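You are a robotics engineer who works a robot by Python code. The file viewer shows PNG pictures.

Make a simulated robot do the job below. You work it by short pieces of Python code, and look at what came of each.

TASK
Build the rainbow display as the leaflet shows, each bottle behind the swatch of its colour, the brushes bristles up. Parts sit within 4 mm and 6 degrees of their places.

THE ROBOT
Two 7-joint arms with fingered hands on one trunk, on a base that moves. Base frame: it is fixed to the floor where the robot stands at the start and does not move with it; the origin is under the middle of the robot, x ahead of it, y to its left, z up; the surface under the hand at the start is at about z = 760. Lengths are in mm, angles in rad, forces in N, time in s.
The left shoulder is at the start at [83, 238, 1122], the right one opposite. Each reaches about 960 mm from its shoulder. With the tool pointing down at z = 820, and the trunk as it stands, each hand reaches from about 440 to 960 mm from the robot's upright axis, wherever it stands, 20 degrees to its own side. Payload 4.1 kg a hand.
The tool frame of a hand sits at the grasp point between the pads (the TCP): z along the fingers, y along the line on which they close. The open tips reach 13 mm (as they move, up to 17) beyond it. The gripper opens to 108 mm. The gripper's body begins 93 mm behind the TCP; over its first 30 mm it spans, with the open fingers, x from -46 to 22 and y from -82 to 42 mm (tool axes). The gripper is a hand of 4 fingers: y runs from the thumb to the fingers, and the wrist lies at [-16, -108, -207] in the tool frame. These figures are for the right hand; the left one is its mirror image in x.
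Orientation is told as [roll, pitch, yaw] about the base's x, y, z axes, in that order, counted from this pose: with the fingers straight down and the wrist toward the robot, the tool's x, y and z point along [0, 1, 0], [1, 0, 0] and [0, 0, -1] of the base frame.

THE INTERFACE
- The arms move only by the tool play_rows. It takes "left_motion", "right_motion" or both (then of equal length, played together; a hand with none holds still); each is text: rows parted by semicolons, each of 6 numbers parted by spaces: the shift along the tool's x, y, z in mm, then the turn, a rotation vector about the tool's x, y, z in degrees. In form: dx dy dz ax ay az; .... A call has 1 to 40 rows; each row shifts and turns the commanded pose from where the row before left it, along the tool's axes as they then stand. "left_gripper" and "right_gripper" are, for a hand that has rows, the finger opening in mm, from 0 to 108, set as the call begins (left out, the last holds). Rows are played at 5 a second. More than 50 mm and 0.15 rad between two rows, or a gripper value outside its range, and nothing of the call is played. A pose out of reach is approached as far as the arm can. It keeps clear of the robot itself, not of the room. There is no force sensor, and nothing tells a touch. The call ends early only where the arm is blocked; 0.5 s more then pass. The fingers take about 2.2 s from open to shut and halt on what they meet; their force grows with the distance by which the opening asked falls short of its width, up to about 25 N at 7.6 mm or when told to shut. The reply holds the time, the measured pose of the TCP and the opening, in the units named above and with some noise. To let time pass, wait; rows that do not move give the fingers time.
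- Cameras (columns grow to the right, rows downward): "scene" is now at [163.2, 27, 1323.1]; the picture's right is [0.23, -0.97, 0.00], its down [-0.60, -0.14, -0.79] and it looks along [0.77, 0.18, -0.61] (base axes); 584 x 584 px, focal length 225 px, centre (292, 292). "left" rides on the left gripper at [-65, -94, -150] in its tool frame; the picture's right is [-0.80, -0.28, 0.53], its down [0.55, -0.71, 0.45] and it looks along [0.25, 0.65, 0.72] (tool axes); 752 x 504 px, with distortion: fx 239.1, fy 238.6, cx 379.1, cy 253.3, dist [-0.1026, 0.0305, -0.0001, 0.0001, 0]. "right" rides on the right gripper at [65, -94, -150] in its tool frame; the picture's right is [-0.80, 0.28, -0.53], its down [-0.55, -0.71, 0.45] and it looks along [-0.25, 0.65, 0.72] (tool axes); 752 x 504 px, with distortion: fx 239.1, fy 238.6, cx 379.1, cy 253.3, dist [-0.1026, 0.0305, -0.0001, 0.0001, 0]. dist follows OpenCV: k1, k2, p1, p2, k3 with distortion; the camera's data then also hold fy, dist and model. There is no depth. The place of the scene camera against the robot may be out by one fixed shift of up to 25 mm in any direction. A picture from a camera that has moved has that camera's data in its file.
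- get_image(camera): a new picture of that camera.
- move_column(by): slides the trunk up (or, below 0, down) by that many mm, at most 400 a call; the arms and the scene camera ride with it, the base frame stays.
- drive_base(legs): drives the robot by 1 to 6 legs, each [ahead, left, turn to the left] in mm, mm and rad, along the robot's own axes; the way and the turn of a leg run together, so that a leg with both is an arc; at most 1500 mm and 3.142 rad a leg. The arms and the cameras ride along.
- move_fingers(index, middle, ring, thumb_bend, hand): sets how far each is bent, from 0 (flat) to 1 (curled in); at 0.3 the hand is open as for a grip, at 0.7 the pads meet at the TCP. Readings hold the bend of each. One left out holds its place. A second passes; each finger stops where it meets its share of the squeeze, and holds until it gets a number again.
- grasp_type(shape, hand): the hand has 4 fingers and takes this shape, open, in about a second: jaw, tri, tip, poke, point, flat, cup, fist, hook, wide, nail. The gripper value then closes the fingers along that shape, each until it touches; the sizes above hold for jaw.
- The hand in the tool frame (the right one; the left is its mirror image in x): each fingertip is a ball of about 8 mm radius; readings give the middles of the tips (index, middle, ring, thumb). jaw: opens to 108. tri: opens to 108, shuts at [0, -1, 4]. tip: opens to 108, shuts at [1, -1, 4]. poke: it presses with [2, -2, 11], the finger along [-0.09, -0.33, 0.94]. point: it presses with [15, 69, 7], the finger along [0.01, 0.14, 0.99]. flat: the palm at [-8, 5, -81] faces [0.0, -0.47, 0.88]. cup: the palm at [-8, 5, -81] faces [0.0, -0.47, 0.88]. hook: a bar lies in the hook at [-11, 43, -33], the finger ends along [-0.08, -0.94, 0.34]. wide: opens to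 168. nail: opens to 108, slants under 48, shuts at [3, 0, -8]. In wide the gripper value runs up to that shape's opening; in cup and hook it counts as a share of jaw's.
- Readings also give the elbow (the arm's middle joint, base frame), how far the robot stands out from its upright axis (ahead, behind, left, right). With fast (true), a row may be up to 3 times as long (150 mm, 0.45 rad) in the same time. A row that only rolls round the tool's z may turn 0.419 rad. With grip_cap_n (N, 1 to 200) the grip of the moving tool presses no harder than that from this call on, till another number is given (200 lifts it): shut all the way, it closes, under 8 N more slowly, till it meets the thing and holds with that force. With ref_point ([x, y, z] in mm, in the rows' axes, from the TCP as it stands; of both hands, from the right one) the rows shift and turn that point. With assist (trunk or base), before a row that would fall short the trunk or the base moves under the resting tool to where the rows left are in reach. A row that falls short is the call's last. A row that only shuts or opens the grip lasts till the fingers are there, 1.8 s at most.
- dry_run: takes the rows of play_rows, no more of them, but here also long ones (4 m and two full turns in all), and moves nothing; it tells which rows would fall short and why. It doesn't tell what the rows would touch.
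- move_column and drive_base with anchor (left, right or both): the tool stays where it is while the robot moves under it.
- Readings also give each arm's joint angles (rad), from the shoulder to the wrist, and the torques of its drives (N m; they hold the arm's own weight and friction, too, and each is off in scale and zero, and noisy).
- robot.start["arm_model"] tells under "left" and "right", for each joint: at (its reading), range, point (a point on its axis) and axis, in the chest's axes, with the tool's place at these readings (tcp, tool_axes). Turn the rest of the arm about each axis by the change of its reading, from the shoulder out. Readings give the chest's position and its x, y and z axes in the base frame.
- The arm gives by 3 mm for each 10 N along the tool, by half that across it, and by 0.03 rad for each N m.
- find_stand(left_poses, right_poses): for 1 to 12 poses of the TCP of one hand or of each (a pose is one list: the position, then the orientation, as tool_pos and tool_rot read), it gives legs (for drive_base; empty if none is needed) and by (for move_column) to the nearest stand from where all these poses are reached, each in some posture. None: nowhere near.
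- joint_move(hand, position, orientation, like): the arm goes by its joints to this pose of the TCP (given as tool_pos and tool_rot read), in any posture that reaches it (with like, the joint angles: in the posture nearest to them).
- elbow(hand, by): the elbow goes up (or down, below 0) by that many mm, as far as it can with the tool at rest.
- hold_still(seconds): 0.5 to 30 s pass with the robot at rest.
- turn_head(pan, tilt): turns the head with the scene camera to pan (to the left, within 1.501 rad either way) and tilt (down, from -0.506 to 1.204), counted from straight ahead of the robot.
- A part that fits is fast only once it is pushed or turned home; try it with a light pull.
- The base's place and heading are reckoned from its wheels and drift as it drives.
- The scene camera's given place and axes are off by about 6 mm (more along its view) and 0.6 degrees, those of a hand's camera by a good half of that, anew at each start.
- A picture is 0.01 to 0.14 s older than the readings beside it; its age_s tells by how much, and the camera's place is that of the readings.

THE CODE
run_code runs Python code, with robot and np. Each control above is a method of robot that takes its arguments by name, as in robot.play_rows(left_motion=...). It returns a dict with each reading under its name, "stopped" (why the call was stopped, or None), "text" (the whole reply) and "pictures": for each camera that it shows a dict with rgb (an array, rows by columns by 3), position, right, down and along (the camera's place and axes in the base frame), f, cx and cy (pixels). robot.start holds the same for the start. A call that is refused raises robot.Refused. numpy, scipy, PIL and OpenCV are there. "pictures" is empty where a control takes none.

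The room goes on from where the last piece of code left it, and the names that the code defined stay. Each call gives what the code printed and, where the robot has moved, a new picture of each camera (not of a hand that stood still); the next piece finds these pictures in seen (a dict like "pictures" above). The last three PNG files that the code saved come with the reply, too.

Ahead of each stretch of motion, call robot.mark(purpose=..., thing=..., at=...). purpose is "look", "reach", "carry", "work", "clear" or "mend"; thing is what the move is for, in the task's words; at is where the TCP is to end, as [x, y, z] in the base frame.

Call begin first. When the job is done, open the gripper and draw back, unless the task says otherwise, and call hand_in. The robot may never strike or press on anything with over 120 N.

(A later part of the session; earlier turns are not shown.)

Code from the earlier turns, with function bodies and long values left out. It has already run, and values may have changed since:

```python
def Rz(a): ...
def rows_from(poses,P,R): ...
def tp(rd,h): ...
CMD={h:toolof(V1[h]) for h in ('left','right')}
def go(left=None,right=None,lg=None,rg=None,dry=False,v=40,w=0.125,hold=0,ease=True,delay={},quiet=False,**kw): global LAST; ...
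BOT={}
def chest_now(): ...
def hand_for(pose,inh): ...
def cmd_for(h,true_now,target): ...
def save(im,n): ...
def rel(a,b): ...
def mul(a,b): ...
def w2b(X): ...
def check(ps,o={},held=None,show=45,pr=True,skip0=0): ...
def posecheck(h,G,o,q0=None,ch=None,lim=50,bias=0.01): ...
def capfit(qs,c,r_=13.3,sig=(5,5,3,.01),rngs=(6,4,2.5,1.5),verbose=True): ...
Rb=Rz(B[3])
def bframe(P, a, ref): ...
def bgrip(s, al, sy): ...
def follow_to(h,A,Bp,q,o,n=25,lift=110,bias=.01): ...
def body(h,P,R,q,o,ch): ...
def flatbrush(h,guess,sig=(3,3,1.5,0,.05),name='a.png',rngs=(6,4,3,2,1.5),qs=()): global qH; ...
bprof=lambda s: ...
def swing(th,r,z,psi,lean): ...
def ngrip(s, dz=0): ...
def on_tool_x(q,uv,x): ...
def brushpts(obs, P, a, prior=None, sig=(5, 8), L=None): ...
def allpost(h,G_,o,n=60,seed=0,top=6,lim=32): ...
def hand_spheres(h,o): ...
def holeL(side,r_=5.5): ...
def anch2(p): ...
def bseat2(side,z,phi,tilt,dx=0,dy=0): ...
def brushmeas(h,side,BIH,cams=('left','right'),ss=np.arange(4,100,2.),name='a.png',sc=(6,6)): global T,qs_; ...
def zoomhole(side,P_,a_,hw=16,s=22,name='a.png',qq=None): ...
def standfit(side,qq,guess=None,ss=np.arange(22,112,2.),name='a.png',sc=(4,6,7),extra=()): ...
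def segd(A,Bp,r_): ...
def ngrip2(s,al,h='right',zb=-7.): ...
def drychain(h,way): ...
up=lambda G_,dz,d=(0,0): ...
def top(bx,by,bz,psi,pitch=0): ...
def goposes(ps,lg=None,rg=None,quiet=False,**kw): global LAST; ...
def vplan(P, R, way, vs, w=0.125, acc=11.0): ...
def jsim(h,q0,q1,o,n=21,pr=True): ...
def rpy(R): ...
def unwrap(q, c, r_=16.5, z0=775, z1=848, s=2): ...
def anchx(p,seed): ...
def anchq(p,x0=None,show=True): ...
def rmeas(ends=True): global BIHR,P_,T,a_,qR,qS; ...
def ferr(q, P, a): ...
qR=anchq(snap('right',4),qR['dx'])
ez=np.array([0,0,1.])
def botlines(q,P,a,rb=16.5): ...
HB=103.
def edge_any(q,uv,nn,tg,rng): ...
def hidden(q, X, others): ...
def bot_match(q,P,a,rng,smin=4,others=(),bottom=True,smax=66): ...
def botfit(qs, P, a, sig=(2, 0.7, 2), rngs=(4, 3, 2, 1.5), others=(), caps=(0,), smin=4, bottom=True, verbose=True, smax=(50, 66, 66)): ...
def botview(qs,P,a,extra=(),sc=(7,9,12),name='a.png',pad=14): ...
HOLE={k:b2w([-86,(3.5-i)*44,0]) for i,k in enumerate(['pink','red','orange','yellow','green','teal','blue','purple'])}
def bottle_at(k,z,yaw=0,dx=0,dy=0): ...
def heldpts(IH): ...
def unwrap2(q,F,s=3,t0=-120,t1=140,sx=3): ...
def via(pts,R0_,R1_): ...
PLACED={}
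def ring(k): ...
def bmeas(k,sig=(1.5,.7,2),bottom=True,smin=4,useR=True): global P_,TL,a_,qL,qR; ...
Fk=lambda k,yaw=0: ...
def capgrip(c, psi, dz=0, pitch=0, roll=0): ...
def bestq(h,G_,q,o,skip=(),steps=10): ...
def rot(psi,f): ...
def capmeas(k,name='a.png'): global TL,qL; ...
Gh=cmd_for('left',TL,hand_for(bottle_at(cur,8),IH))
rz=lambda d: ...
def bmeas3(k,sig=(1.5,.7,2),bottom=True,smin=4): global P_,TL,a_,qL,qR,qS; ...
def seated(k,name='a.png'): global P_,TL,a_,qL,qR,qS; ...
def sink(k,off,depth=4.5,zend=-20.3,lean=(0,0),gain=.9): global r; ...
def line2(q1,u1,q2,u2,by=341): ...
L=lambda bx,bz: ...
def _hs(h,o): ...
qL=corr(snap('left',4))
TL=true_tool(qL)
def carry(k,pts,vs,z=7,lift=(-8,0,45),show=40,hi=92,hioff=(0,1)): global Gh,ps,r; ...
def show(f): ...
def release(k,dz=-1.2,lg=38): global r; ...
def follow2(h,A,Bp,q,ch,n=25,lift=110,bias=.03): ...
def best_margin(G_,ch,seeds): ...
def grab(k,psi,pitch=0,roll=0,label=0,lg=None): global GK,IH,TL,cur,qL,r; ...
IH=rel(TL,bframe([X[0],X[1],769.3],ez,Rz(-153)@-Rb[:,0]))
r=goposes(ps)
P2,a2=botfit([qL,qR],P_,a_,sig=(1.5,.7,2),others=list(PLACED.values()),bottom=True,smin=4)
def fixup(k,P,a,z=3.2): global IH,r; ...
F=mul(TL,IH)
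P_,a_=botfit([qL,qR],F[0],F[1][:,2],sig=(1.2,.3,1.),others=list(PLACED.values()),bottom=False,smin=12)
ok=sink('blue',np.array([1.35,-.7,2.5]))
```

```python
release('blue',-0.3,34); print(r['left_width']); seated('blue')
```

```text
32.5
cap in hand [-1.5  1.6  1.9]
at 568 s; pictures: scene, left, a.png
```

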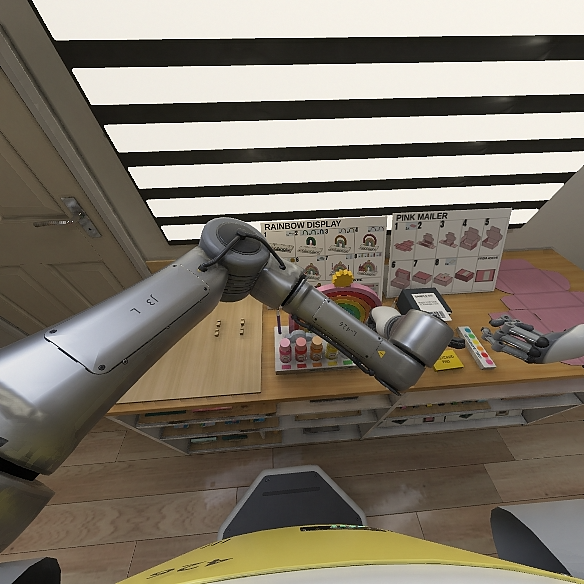

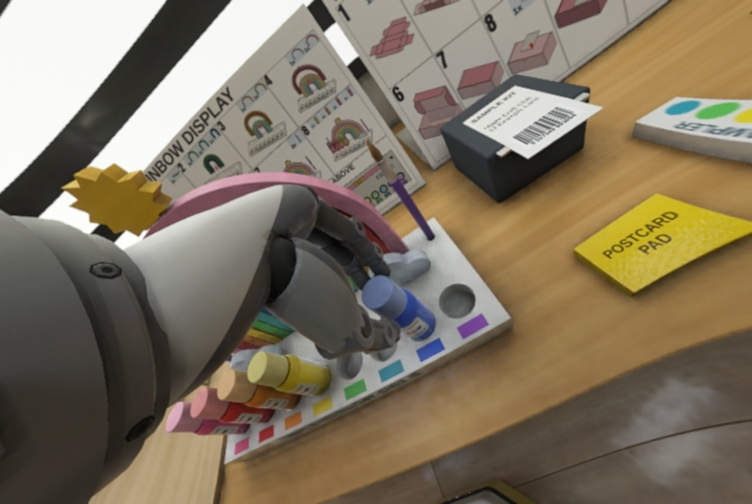

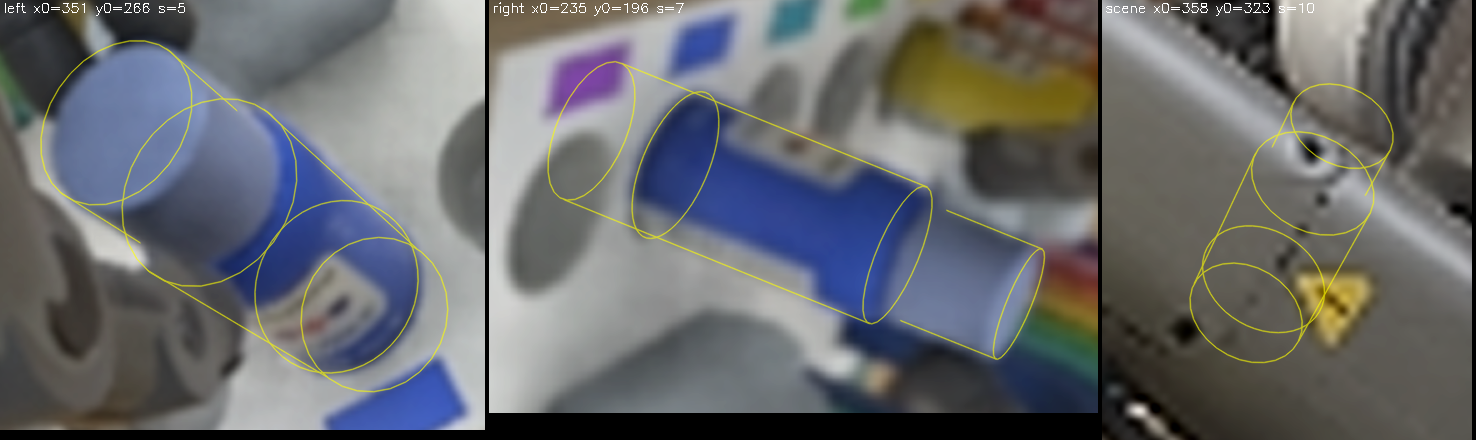

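```python
k='green'; ch=chest_now(); q0=np.array(r['left_joint angles'])
for psi,pitch,roll in ((-12,0,0),(-12,6,0),(-18,6,0),(-18,6,-6),(-18,6,6)):
    print(psi,pitch,roll)
    sav=BOT.pop(k)
    posecheck('left',capgrip(sav,psi,0,pitch,roll),37,q0=np.array([1.13,.76,-1.34,1.42,.81,-.86,.99]),lim=60)
    posecheck('left',capgrip(HOLE[k]+[0,0,82.5],psi,0,pitch,roll),34,lim=40)
    BOT[k]=sav
```

```text
-12 0 0
  q [ 1.13  0.76 -1.34  1.42  0.84 -0.83  0.94] ep 0.0 elbow [ 576.  510. 1137.] {'teal': (43, 0), 'wall': (53, 7)}
  q [ 1.54  0.16 -1.82  1.95  0.68 -1.41  2.15] ep 0.0 elbow [ 597.  248. 1197.] {'yellow': (22, 15), 'rainbow': (17, 7), 'sun': (39, 20)}
-12 6 0
  q [ 1.19  0.73 -1.37  1.34  1.02 -0.89  0.83] ep 0.0 elbow [ 587.  491. 1151.] {'teal': (43, 0), 'wall': (49, 7)}
  q [ 1.53  0.17 -1.77  1.92  0.79 -1.35  2.06] ep 0.0 elbow [ 599.  253. 1197.] {'yellow': (22, 15), 'rainbow': (14, 7), 'sun': (28, 20)}
-18 6 0
  q [ 1.21  0.73 -1.39  1.32  1.1  -0.84  0.69] ep 0.0 elbow [ 588.  492. 1157.] {'teal': (40, 1), 'wall': (50, 7)}
  q [ 1.54  0.19 -1.79  1.93  0.76 -1.28  1.99] ep 0.0 elbow [ 602.  259. 1204.] {'yellow': (20, 15), 'rainbow': (14, 7), 'sun': (27, 20)}
-18 6 -6
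  q [ 1.19  0.75 -1.35  1.29  1.22 -0.79  0.62] ep 0.0 elbow [ 586.  497. 1155.] {'teal': (41, 0), 'wall': (49, 7)}
  q [ 1.51  0.25 -1.79  1.95  0.69 -1.21  2.03] ep 0.0 elbow [ 607.  283. 1195.] {'yellow': (20, 15), 'rainbow': (13, 7), 'sun': (24, 20)}
-18 6 6
  q [ 1.22  0.72 -1.42  1.35  0.99 -0.89  0.74] ep 0.0 elbow [ 590.  485. 1157.] {'teal': (39, 1), 'wall': (51, 7)}
  q [ 1.58  0.14 -1.79  1.89  0.83 -1.35  1.94] ep 0.0 elbow [ 595.  236. 1211.] {'yellow': (20, 15), 'rainbow': (15, 7), 'sun': (30, 20)}
at 568 s; pictures: none, as the robot has not moved
```

```python
psi,pitch,roll=-10,-4,0
GK=capgrip(BOT['green'],psi,0,pitch,roll)
way=[up(CMD['left'],38,(-1,0))]+via([(-90,-40,140,.15),(-88,110,152,.4),(-40,255,158,.7),(110,332,152,.9)],CMD['left'][1],GK[1])+[up(GK,62,(-8,0)),up(GK,34)]
ps={'left':vplan(*CMD['left'],way,[16,32,42,42,42,36,16],w=.14)}
b,mm=check(ps,{'left':34},show=50,skip0=3); t=robot.dry_run(left_motion=rows_from(ps['left'],*CMD['left']))['text']; print(t[:100])
```

```text
24 clear: {'left-blue': (36, 3, 0), 'left-green': (16, 23, 15), 'left-rainbow': (24, 5, 7), 'left-sun': (27, 6, 7), 'left-brushL': (39, 10, 6)} {'left': (0.03, 'j', 4, 'row', 11)} {'left': [1.43, 0.85, -1.84, 1.52, 0.77, -0.6, 1.4]}
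every row is in reach
left fingertips at the last pose, as now bent (base frame): [[943.0, 217.0, 89
at 568 s; pictures: scene
```

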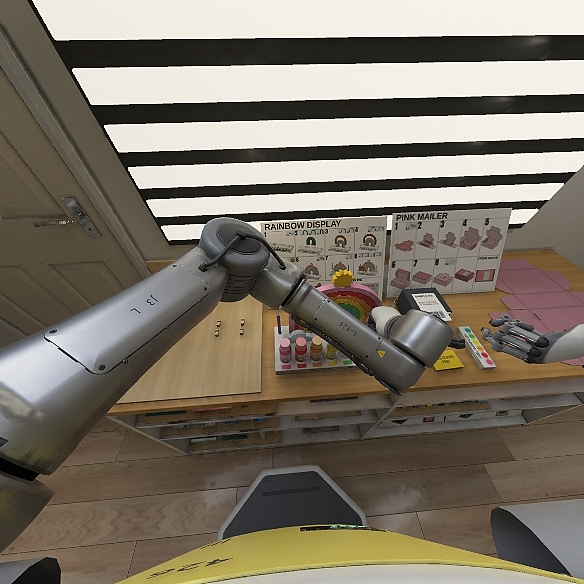

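```python
way=[up(CMD['left'],38,(-1,0))]+via([(-90,-40,142,.15),(-82,100,166,.4),(-15,238,182,.7),(115,330,160,.9)],CMD['left'][1],GK[1])+[up(GK,62,(-8,0)),up(GK,34)]
ps={'left':vplan(*CMD['left'],way,[16,32,42,42,42,36,16],w=.14)}
b,mm=check(ps,{'left':34},show=50,skip0=3); t=robot.dry_run(left_motion=rows_from(ps['left'],*CMD['left']))['text']; print(t[:22])
if t.startswith('every') and min(v[0] for kk,v in b.items() if 'green' not in kk)>=20 and mm['left'][0]>.08:
    robot.mark(purpose='reach',thing='green bottle',at=[float(x) for x in GK[0]])
    r=goposes(ps); c=capmeas('green','a.png')
    F=bframe(np.array([c[0],c[1],c[2]-HB]),ez,-Rb[:,0]); save(unwrap2(qL,F,t0=-60,t1=120,sx=5,s=5),'b.png')
```

```text
24 clear: {'left-blue': (35, 3, 0), 'left-green': (16, 23, 15), 'left-rainbow': (22, 7, 7), 'left-sun': (23, 6, 7), 'left-brushL': (35, 11, 0)} {'left': (0.07, 'j', 4, 'row', 11)} {'left': [1.41, 0.85, -1.79, 1.52, 0.77, -0.62, 1.37]}
every row is in reach
at 568 s; pictures: scene
```

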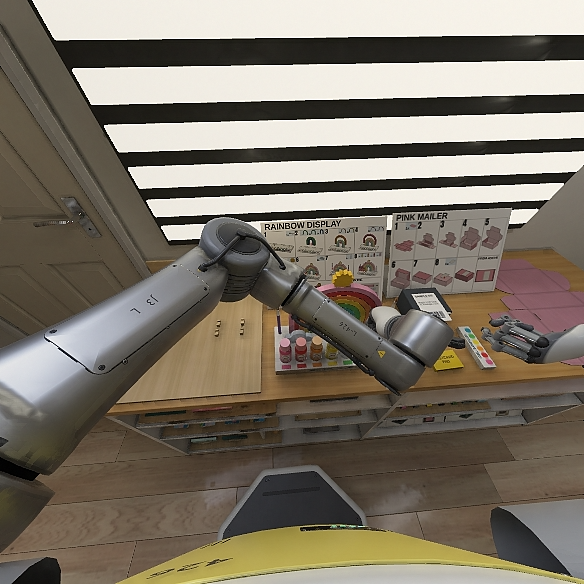

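```python
robot.mark(purpose='reach',thing='green bottle',at=[float(x) for x in GK[0]])
r=goposes(ps); c=capmeas('green','a.png')
F=bframe(np.array([c[0],c[1],c[2]-HB]),ez,-Rb[:,0]); save(unwrap2(qL,F,t0=-60,t1=120,sx=5,s=5),'b.png')
```

```text
left t 573.6 pos [239.  342.1 111.4] err [1.24 0.55 1.98] rot err [-0.1   0.26  0.31] w 32.4 elbow [595.4, 512.6, 1245.5] q [ 1.47  0.85 -1.88  1.54  0.77 -0.6   1.44]
  cap [921.3 235.5 872.5] r 13.30 n [25] med 0.08 d [-0.9  0.8 -0. ]
green [236.6 342.4  83.3] moved [-1.   0.7 -0. ]
at 574 s; pictures: scene, left, a.png, b.png
```

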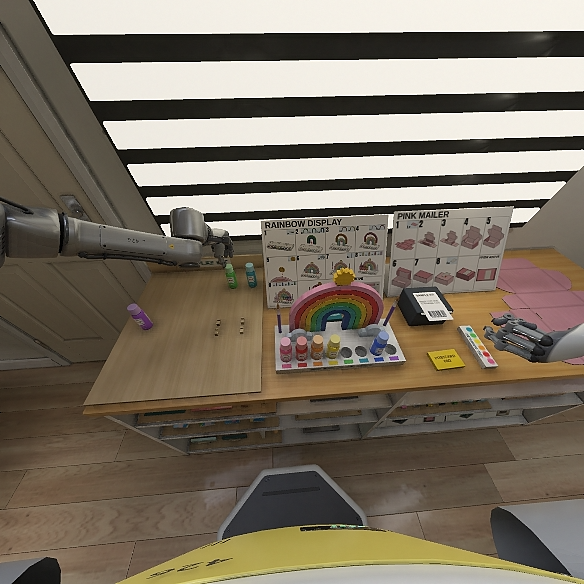

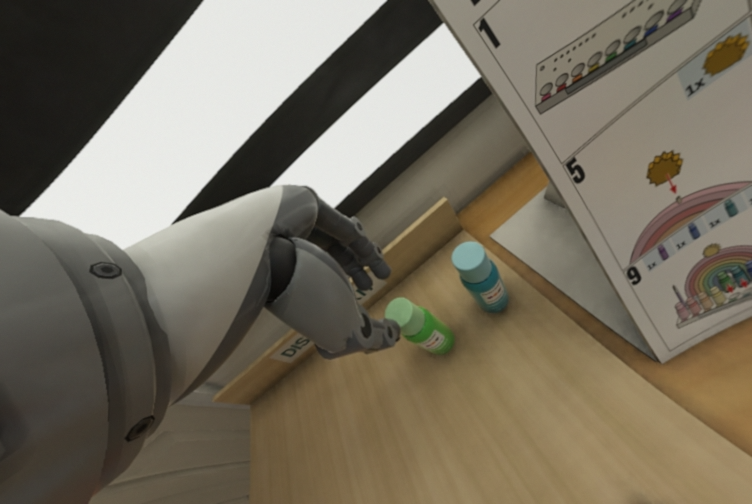

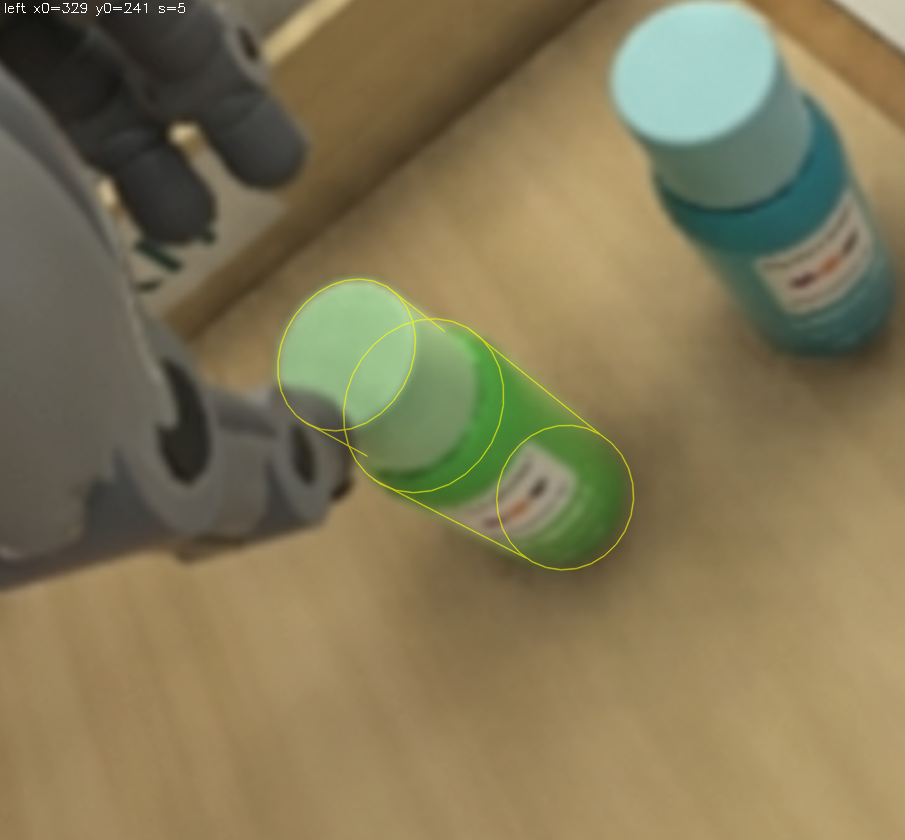

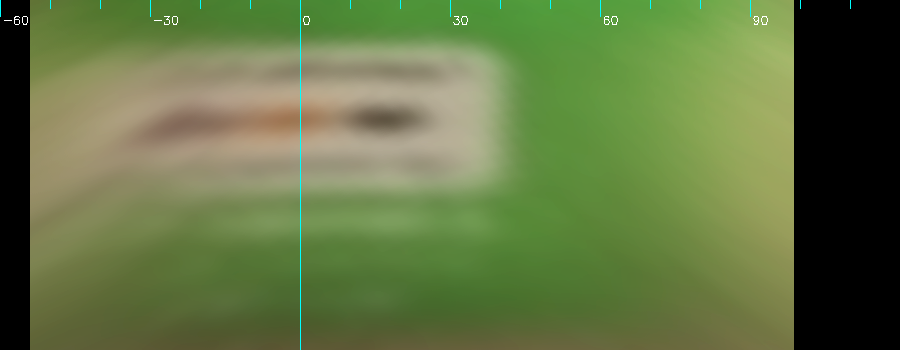

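```python
ct=capfit([qL],BOT['teal'],sig=(3,3,.3,.01)); print('teal',w2b(ct).round(1))
save(unwrap2(qL,bframe(np.array([ct[0],ct[1],ct[2]-HB]),ez,-Rb[:,0]),t0=-90,t1=90,sx=5,s=5),'c.png')
grab('green',psi,pitch,roll,-2,lg=38)
```

```text
cap [912.5 161.9 872.4] r 13.30 n [36] med 0.11 d [-0.9  1.6 -0.1]
teal [236.4 268.3  83.2]
  cap [921.3 235.5 872.5] r 13.30 n [25] med 0.08 d [-1.   0.8 -0. ]
green [236.6 342.4  83.3] moved [-1.   0.7 -0. ]
cap in hand [1.8 0.6 3.3]
[[-10.3, 15.5, 4.9], [9.4, 17.7, 3.9], [27.3, -5.8, -68.7], [1.3, -18.6, 3.0]] z 865.2 [591.1, 511.7, 1214.8] [ 1.39  0.83 -1.85  1.5   0.67 -0.59  1.47]
  n [51] med 0.14 bottom [235.  342.9 -19.8] axis [-0.001, -0.008, 1.0] dr -0.21 d [ 0.  -1.1 -0. ]
at 577 s; pictures: scene, left, c.png, b.png, a.png
```

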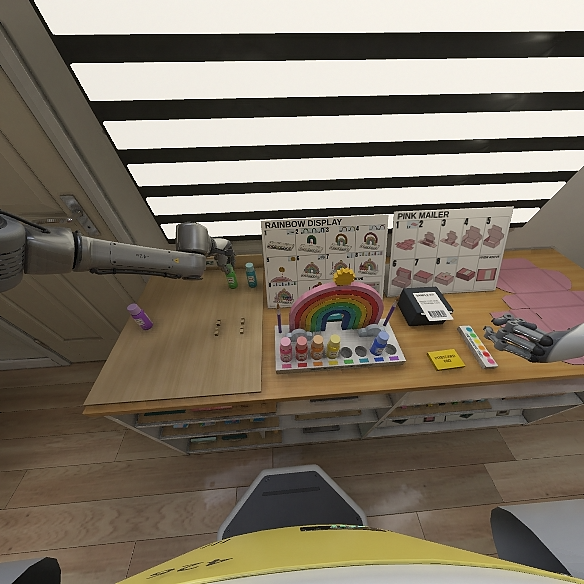

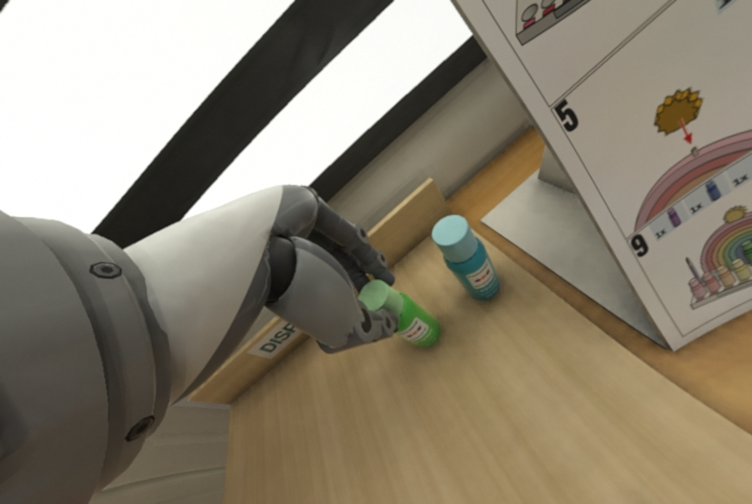

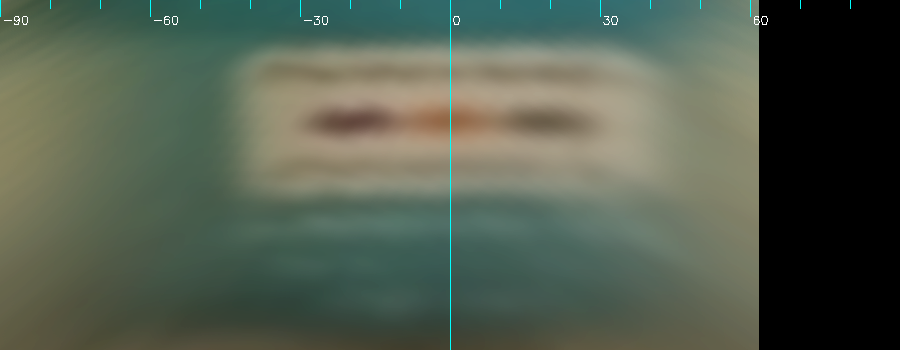

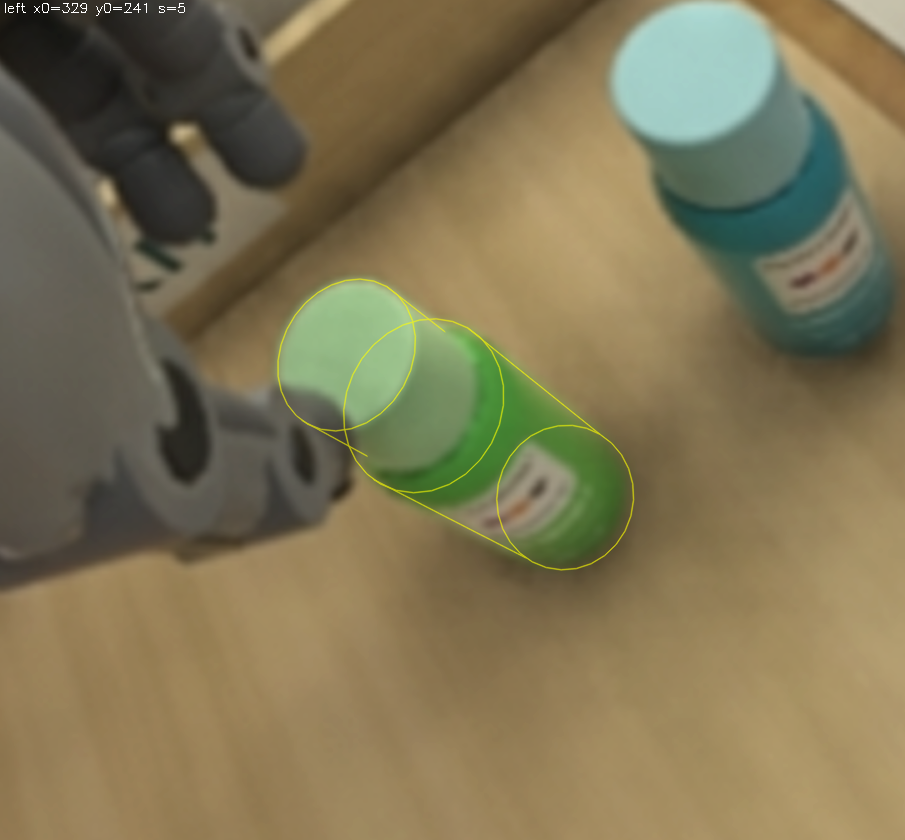

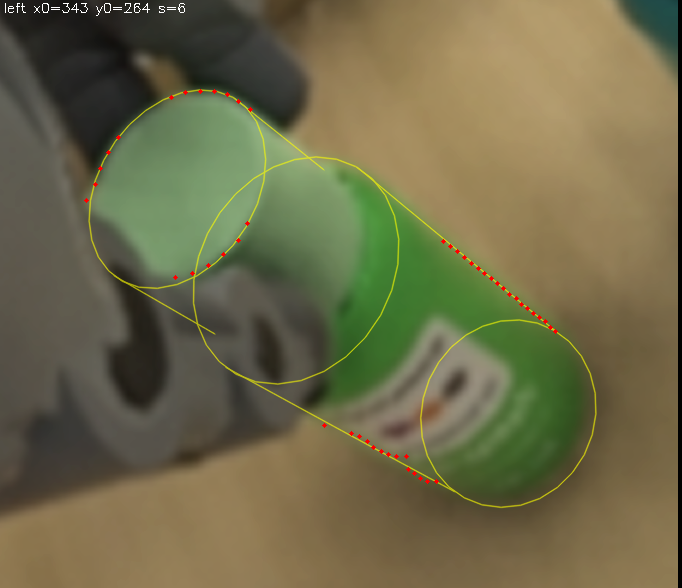

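```python
BOT['teal']=ct
X=TL[0]+TL[1]@np.array([.3,-.5,3.6]); IH=rel(TL,bframe([X[0],X[1],769.5],ez,Rz(-2)@-Rb[:,0]))
b,ok=carry('green',[(85,305,185,.2),(-38,205,212,.6),(-82,105,212,.9),(-89,25,206,1)],[24,38,38,34,30,20,26,12],z=7,lift=(-8,0,45),hi=88,hioff=(-1,0),show=45)
```

```text
26 clear: {'left-teal': (44, 1, 0), 'left-yellow': (25, 25, 5), 'left-rainbow': (24, 22, 7), 'left-sun': (24, 20, 7), 'held-teal': (41, 1, 18), 'held-yellow': (9, 21, 6), 'held-red': (34, 15, 6), 'held-orange': (31, 17, 6), 'held-pink': (35, 13, 6), 'held-table': (26, 25, 4), 'held-base': (7, 25, 4), 'held-brushL': (30, 11, 11)} {'left': (0.04, 'j', 4, 'row', 12)} {'left': [1.57, 0.15, -1.78, 2.0, 0.68, -1.53, 2.22]}
every row is in reach
at 577 s; pictures: scene
```

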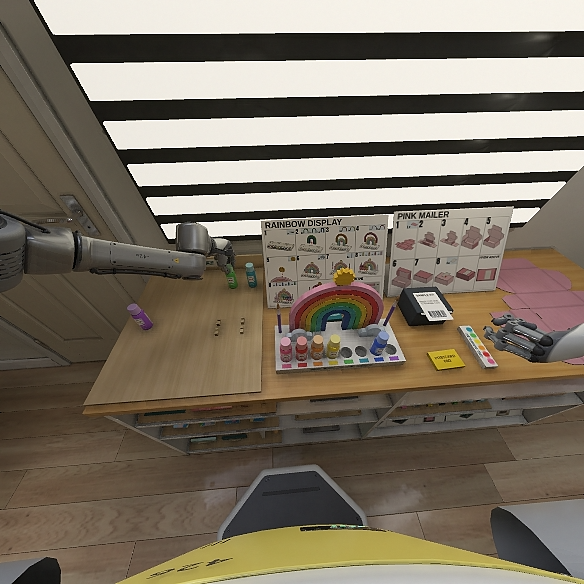

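```python
b,ok=carry('green',[(85,305,185,.2),(-33,207,212,.6),(-80,105,212,.9),(-89,20,206,1)],[24,38,38,34,30,20,26,12],z=7,lift=(-8,0,45),hi=88,hioff=(-1,-4),show=32)
if ok and b['held-brushL'][0]>22 and b['left-sun'][0]>20:
    robot.mark(purpose='carry',thing='green bottle',at=[float(x) for x in Gh[0]+[0,0,-27]])
    r=goposes(ps); qL['dx']=None; bmeas3('green')
```

```text
26 clear: {'left-yellow': (25, 25, 5), 'left-rainbow': (24, 22, 7), 'left-sun': (24, 20, 7), 'held-yellow': (9, 23, 6), 'held-table': (26, 25, 4), 'held-base': (7, 25, 4), 'held-brushL': (27, 11, 11)} {'left': (0.05, 'j', 4, 'row', 12)} {'left': [1.57, 0.15, -1.78, 2.0, 0.68, -1.53, 2.22]}
every row is in reach
left t 582.7 pos [-83.8 -21.6 100.5] err [ 2.26 -1.07 -0.67] rot err [0.05 0.02 0.17] w 18.5 elbow [597.1, 233.7, 1222.0] q [ 1.63  0.14 -1.81  2.    0.72 -1.5   2.27]
left ['s2', 's4', 'b5', 's5', 's7'] rms 0.08 shift [-0.8  0.8 -0.6] [-0.9  0.1 -3.9]
  carried [ 2.  -0.4  7.2]
  n [79, 40] med 0.19 bottom [-82.1 -18.6   7.3] axis [-0.02, -0.028, 0.999] dr 0.30 d [ 0.  -1.4  0. ]
  off [3.9 3.4 7.3]
at 583 s; pictures: scene, left, a.png
```

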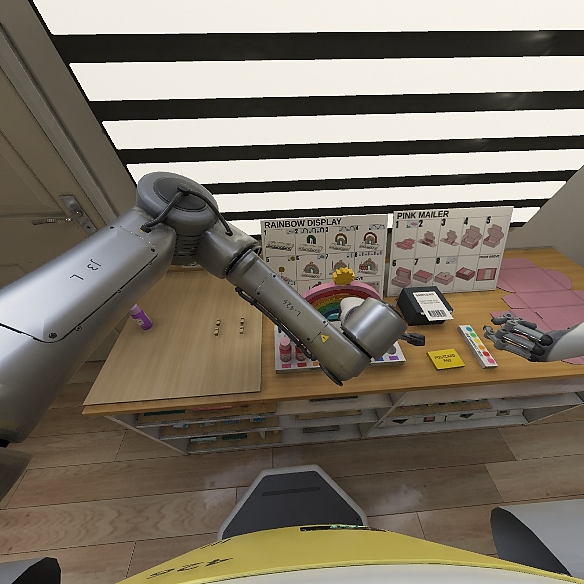

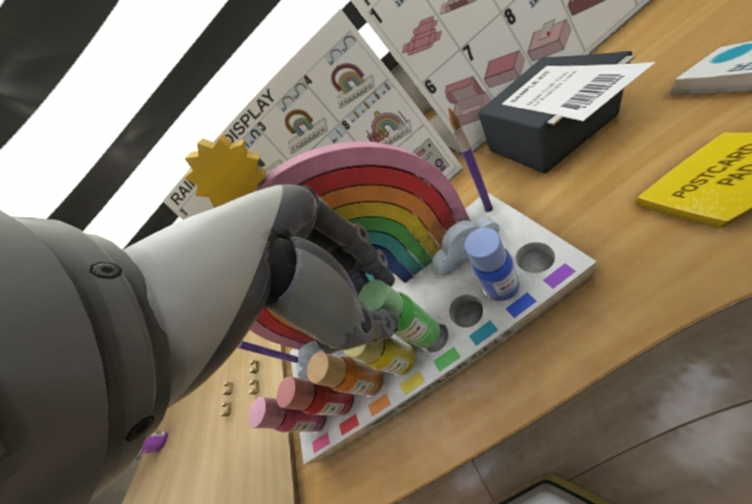

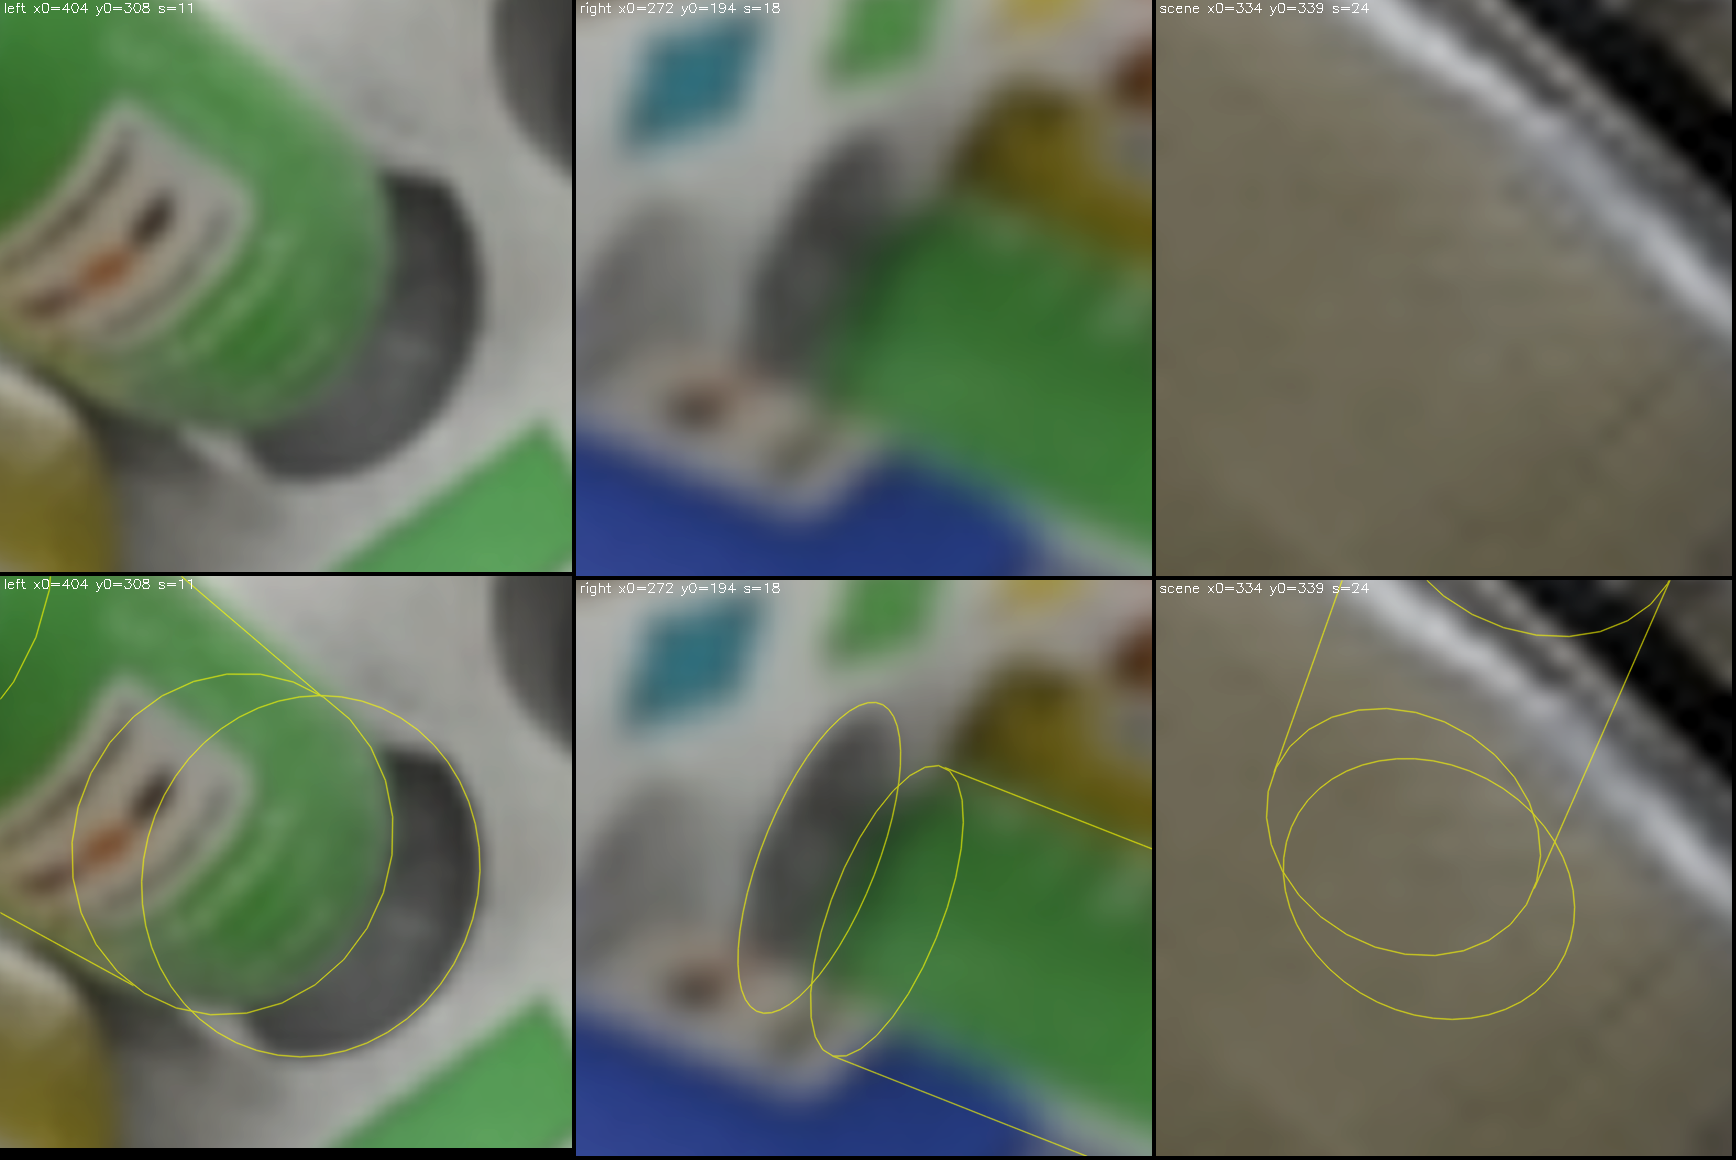

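```python
fixup('green',P_,a_,3.6); bmeas3('green',sig=(1.2,.3,1.),bottom=False,smin=12)
```

```text
left t 583.8 pos [558.3 -89.9 886.9] err [ 1.74 -1.54  0.09] rot err [0.05 0.15 0.41] w 18.5 elbow [598.0, 242.3, 1215.8] q [ 1.61  0.15 -1.81  2.01  0.7  -1.48  2.28]
left ['s4', 's5', 's7'] rms 0.09 shift [-0.  -1.5  0. ] [-2.1 -2.6 -1.3]
  carried [ 0.1 -0.3  4.9]
  n [51, 22] med 0.17 bottom [-86.2 -22.    4.9] axis [0.007, -0.004, 1.0] dr 0.19 d [-0.1  0.  -0. ]
  off [-0.2 -0.   4.9]
at 584 s; pictures: scene, a.png
```

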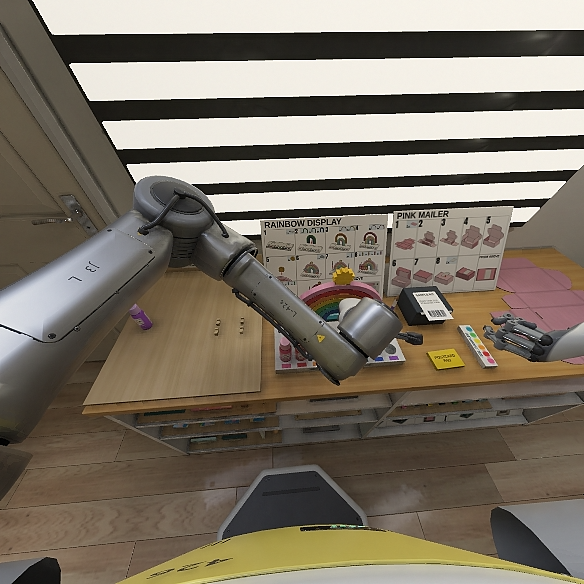

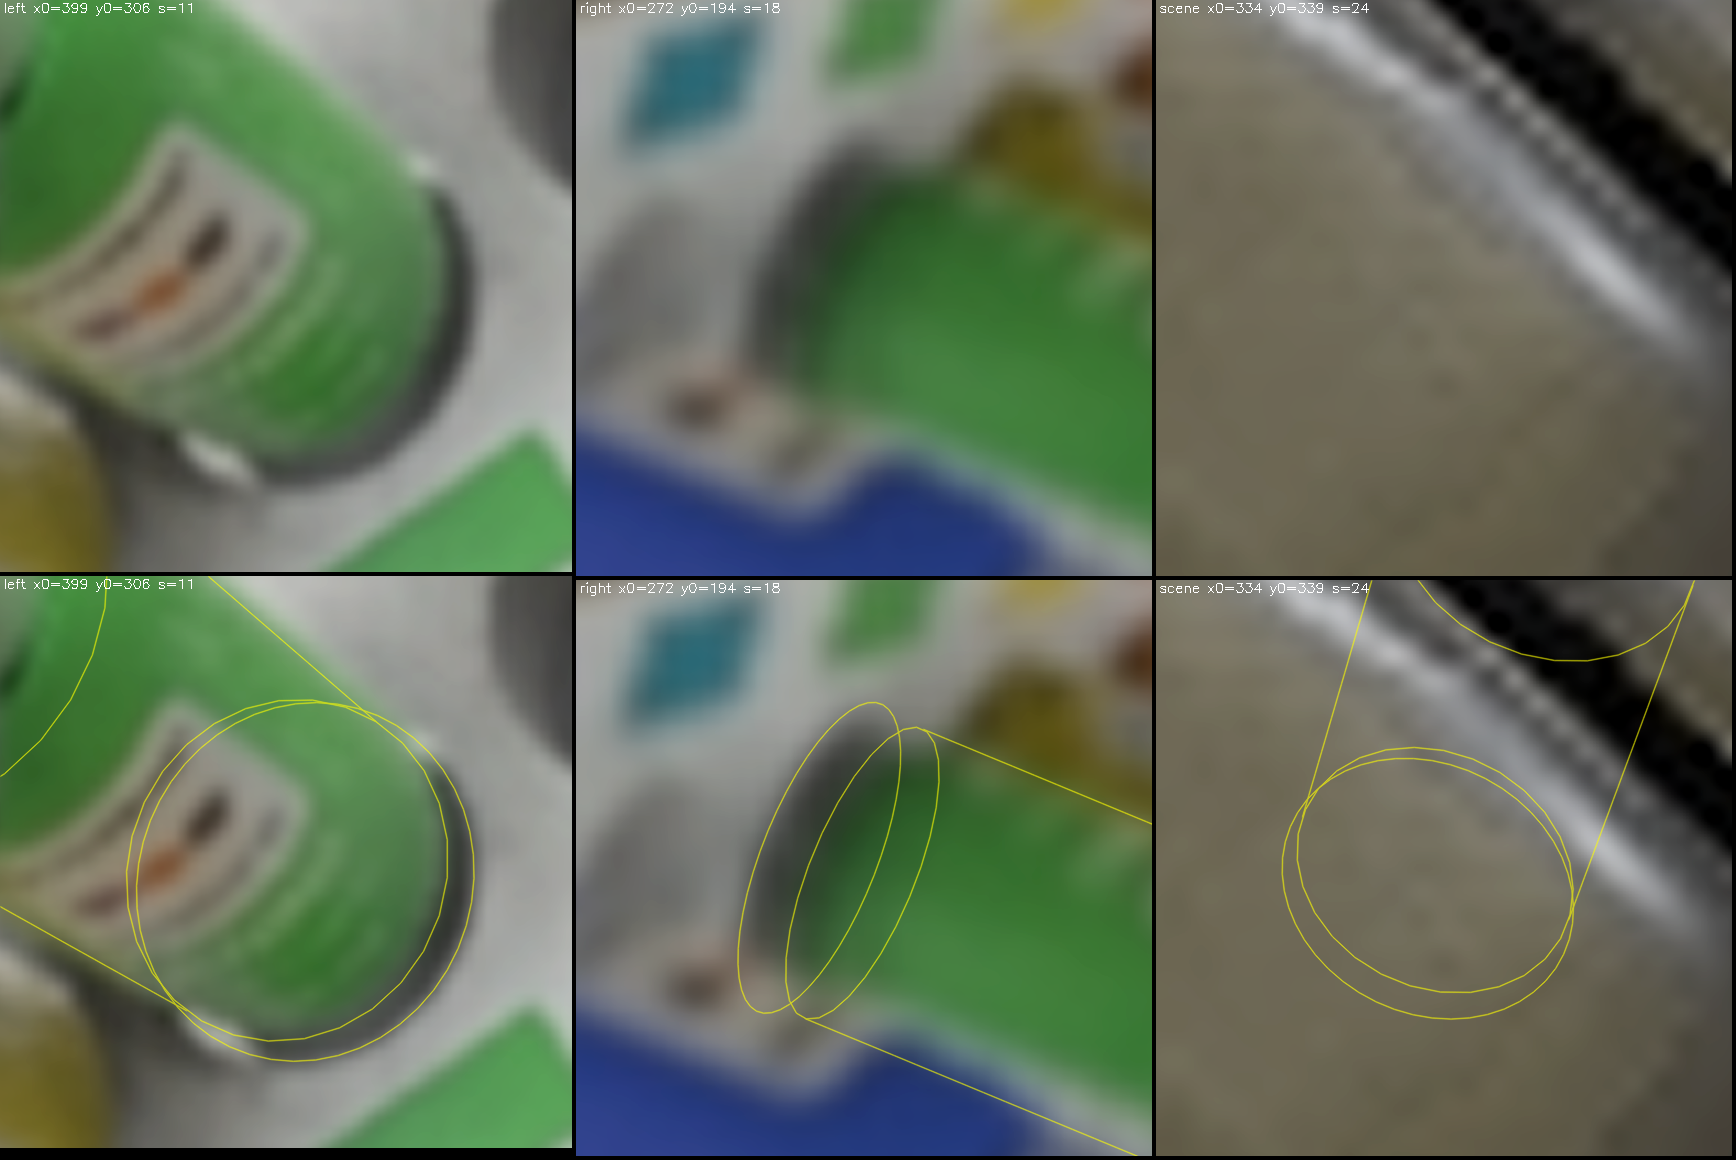

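```python
ok=sink('green',np.array([0.1,0.,4.3])); z=tp(r,'left')[0][2]; print(ok,z)
if ok and z<864.5:
    release('green',-0.5,34); seated('green')
```

```text
first: asked -8.8 dz -9.1 dtorque [ 0.  -0.2 -0.2 -0.8 -0.   0.  -0. ] tips [[0.0, 0.0, 0.0], [0.0, 0.0, 0.0], [0.0, 0.0, 0.0]]
down: dz -22.3 z 864.6 dtorque [ 0.3 -0.7 -1.1 -0.   0.5 -0.  -0.1] tips [[0.0, 0.0, 0.0], [0.0, 0.0, 0.0], [0.0, 0.0, 0.0]]
True 864.6
at 587 s; pictures: scene, left
```

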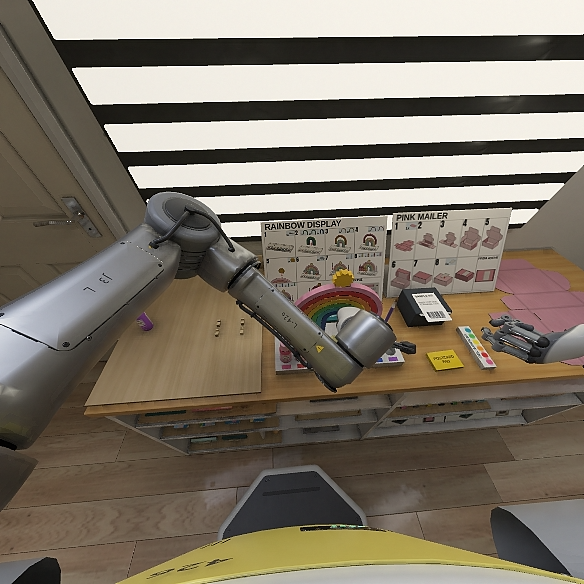

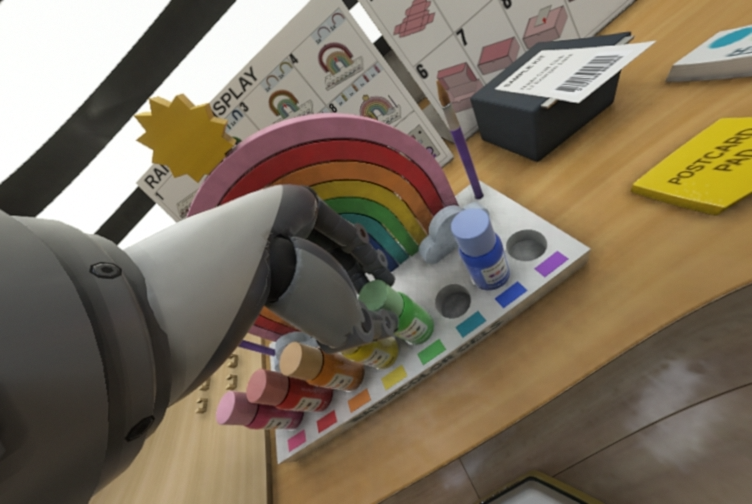

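```python
release('green',-2.0,34); print(tp(r,'left')[0][2]); seated('green')
```

```text
860.8
cap in hand [1.9 0.  1.1]
at 588 s; pictures: scene, left, a.png
```

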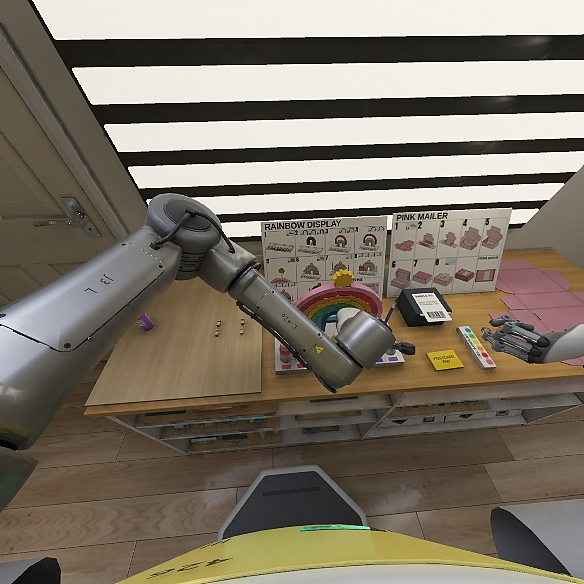

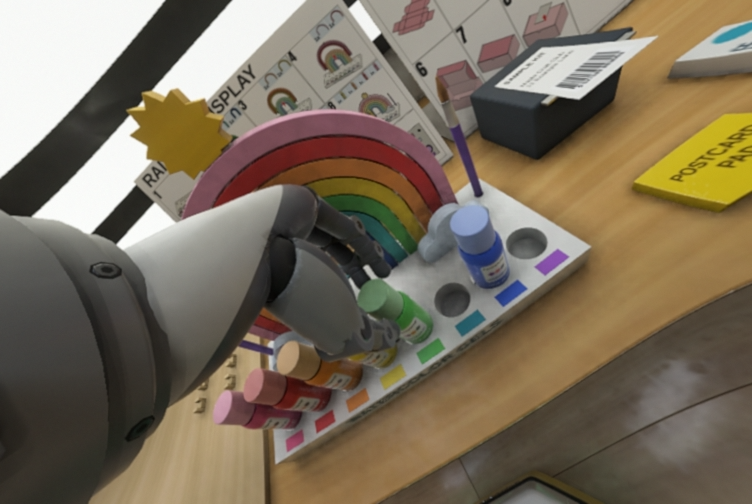

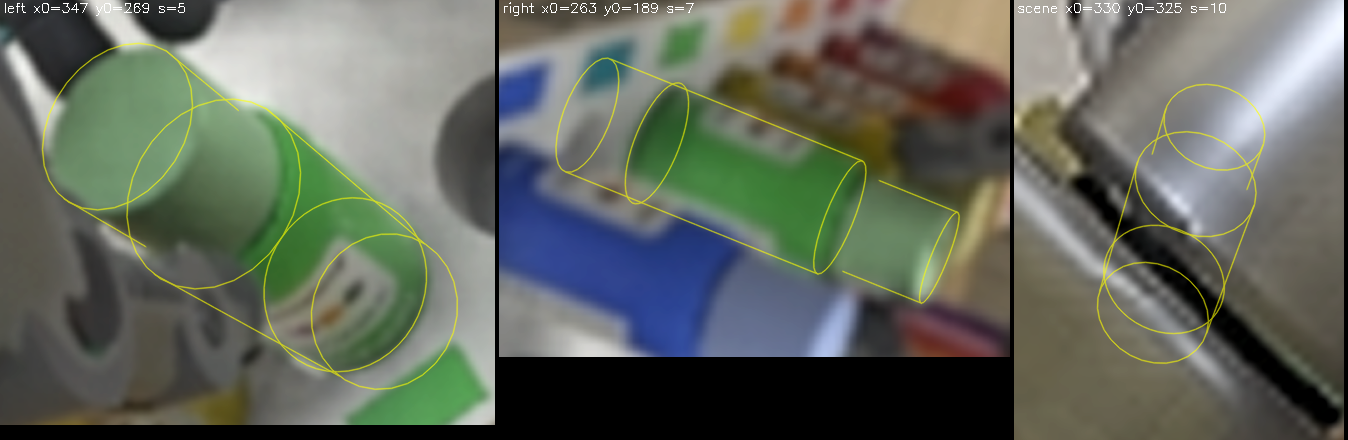

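```python
psi,pitch,roll=-12,-4,0
GK=capgrip(BOT['teal'],psi,0,pitch,roll)
way=[up(CMD['left'],38,(-1,0))]+via([(-90,40,146,.15),(-76,130,172,.4),(-8,238,184,.7),(120,275,162,.9)],CMD['left'][1],GK[1])+[up(GK,62,(-8,1)),up(GK,34)]
ps={'left':vplan(*CMD['left'],way,[16,32,42,42,42,36,16],w=.14)}
b,mm=check(ps,{'left':34},show=60,skip0=3); t=robot.dry_run(left_motion=rows_from(ps['left'],*CMD['left']))['text']; print(t[:22])
sav=BOT.pop('teal'); posecheck('left',GK,38,q0=np.array([1.39,.83,-1.85,1.5,.67,-.59,1.47]),lim=70); posecheck('left',capgrip(HOLE['teal']+[0,0,82.5],psi,0,pitch-2,roll),34,lim=40); BOT['teal']=sav
```

```text
21 clear: {'left-teal': (16, 20, 15), 'left-yellow': (37, 3, 15), 'left-orange': (54, 4, 15), 'left-green': (36, 3, 0), 'left-leaflet': (27, 19, 2), 'left-rainbow': (23, 3, 7), 'left-sun': (30, 4, 7), 'left-brushL': (38, 9, 0), 'left-wall': (58, 19, 7)} {'left': (0.07, 'j', 4, 'row', 9)} {'left': [1.46, 0.72, -1.83, 1.49, 0.77, -0.66, 1.44]}
every row is in reach

  q [ 1.41  0.69 -1.84  1.43  0.71 -0.63  1.47] ep 0.0 elbow [ 607.  457. 1208.] {'leaflet': (27, 2), 'wall': (57, 7)}
  q [ 1.59  0.03 -1.86  1.84  0.64 -1.43  2.23] ep 0.0 elbow [ 579.  200. 1199.] {'blue': (15, 0), 'green': (22, 15), 'rainbow': (22, 7), 'cloudtopR': (31, 0)}
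at 588 s; pictures: scene
```

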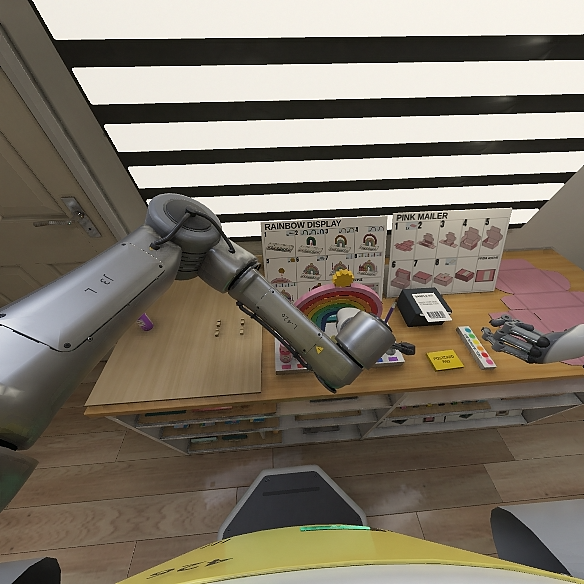

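```python
robot.mark(purpose='reach',thing='teal bottle',at=[float(x) for x in GK[0]])
r=goposes(ps); c=capmeas('teal','a.png')
```

```text
left t 592.7 pos [237.6 266.4 108.8] err [ 0.89 -1.66 -0.55] rot err [-0.    0.17  0.32] w 35.4 elbow [610.4, 458.1, 1253.7] q [ 1.54  0.71 -1.95  1.51  0.77 -0.61  1.54]
  cap [913.1 160.2 872.4] r 13.30 n [30] med 0.09 d [ 0.6 -1.8 -0. ]
teal [237.2 266.6  83.2] moved [ 0.8 -1.7 -0. ]
at 593 s; pictures: scene, left, a.png
```

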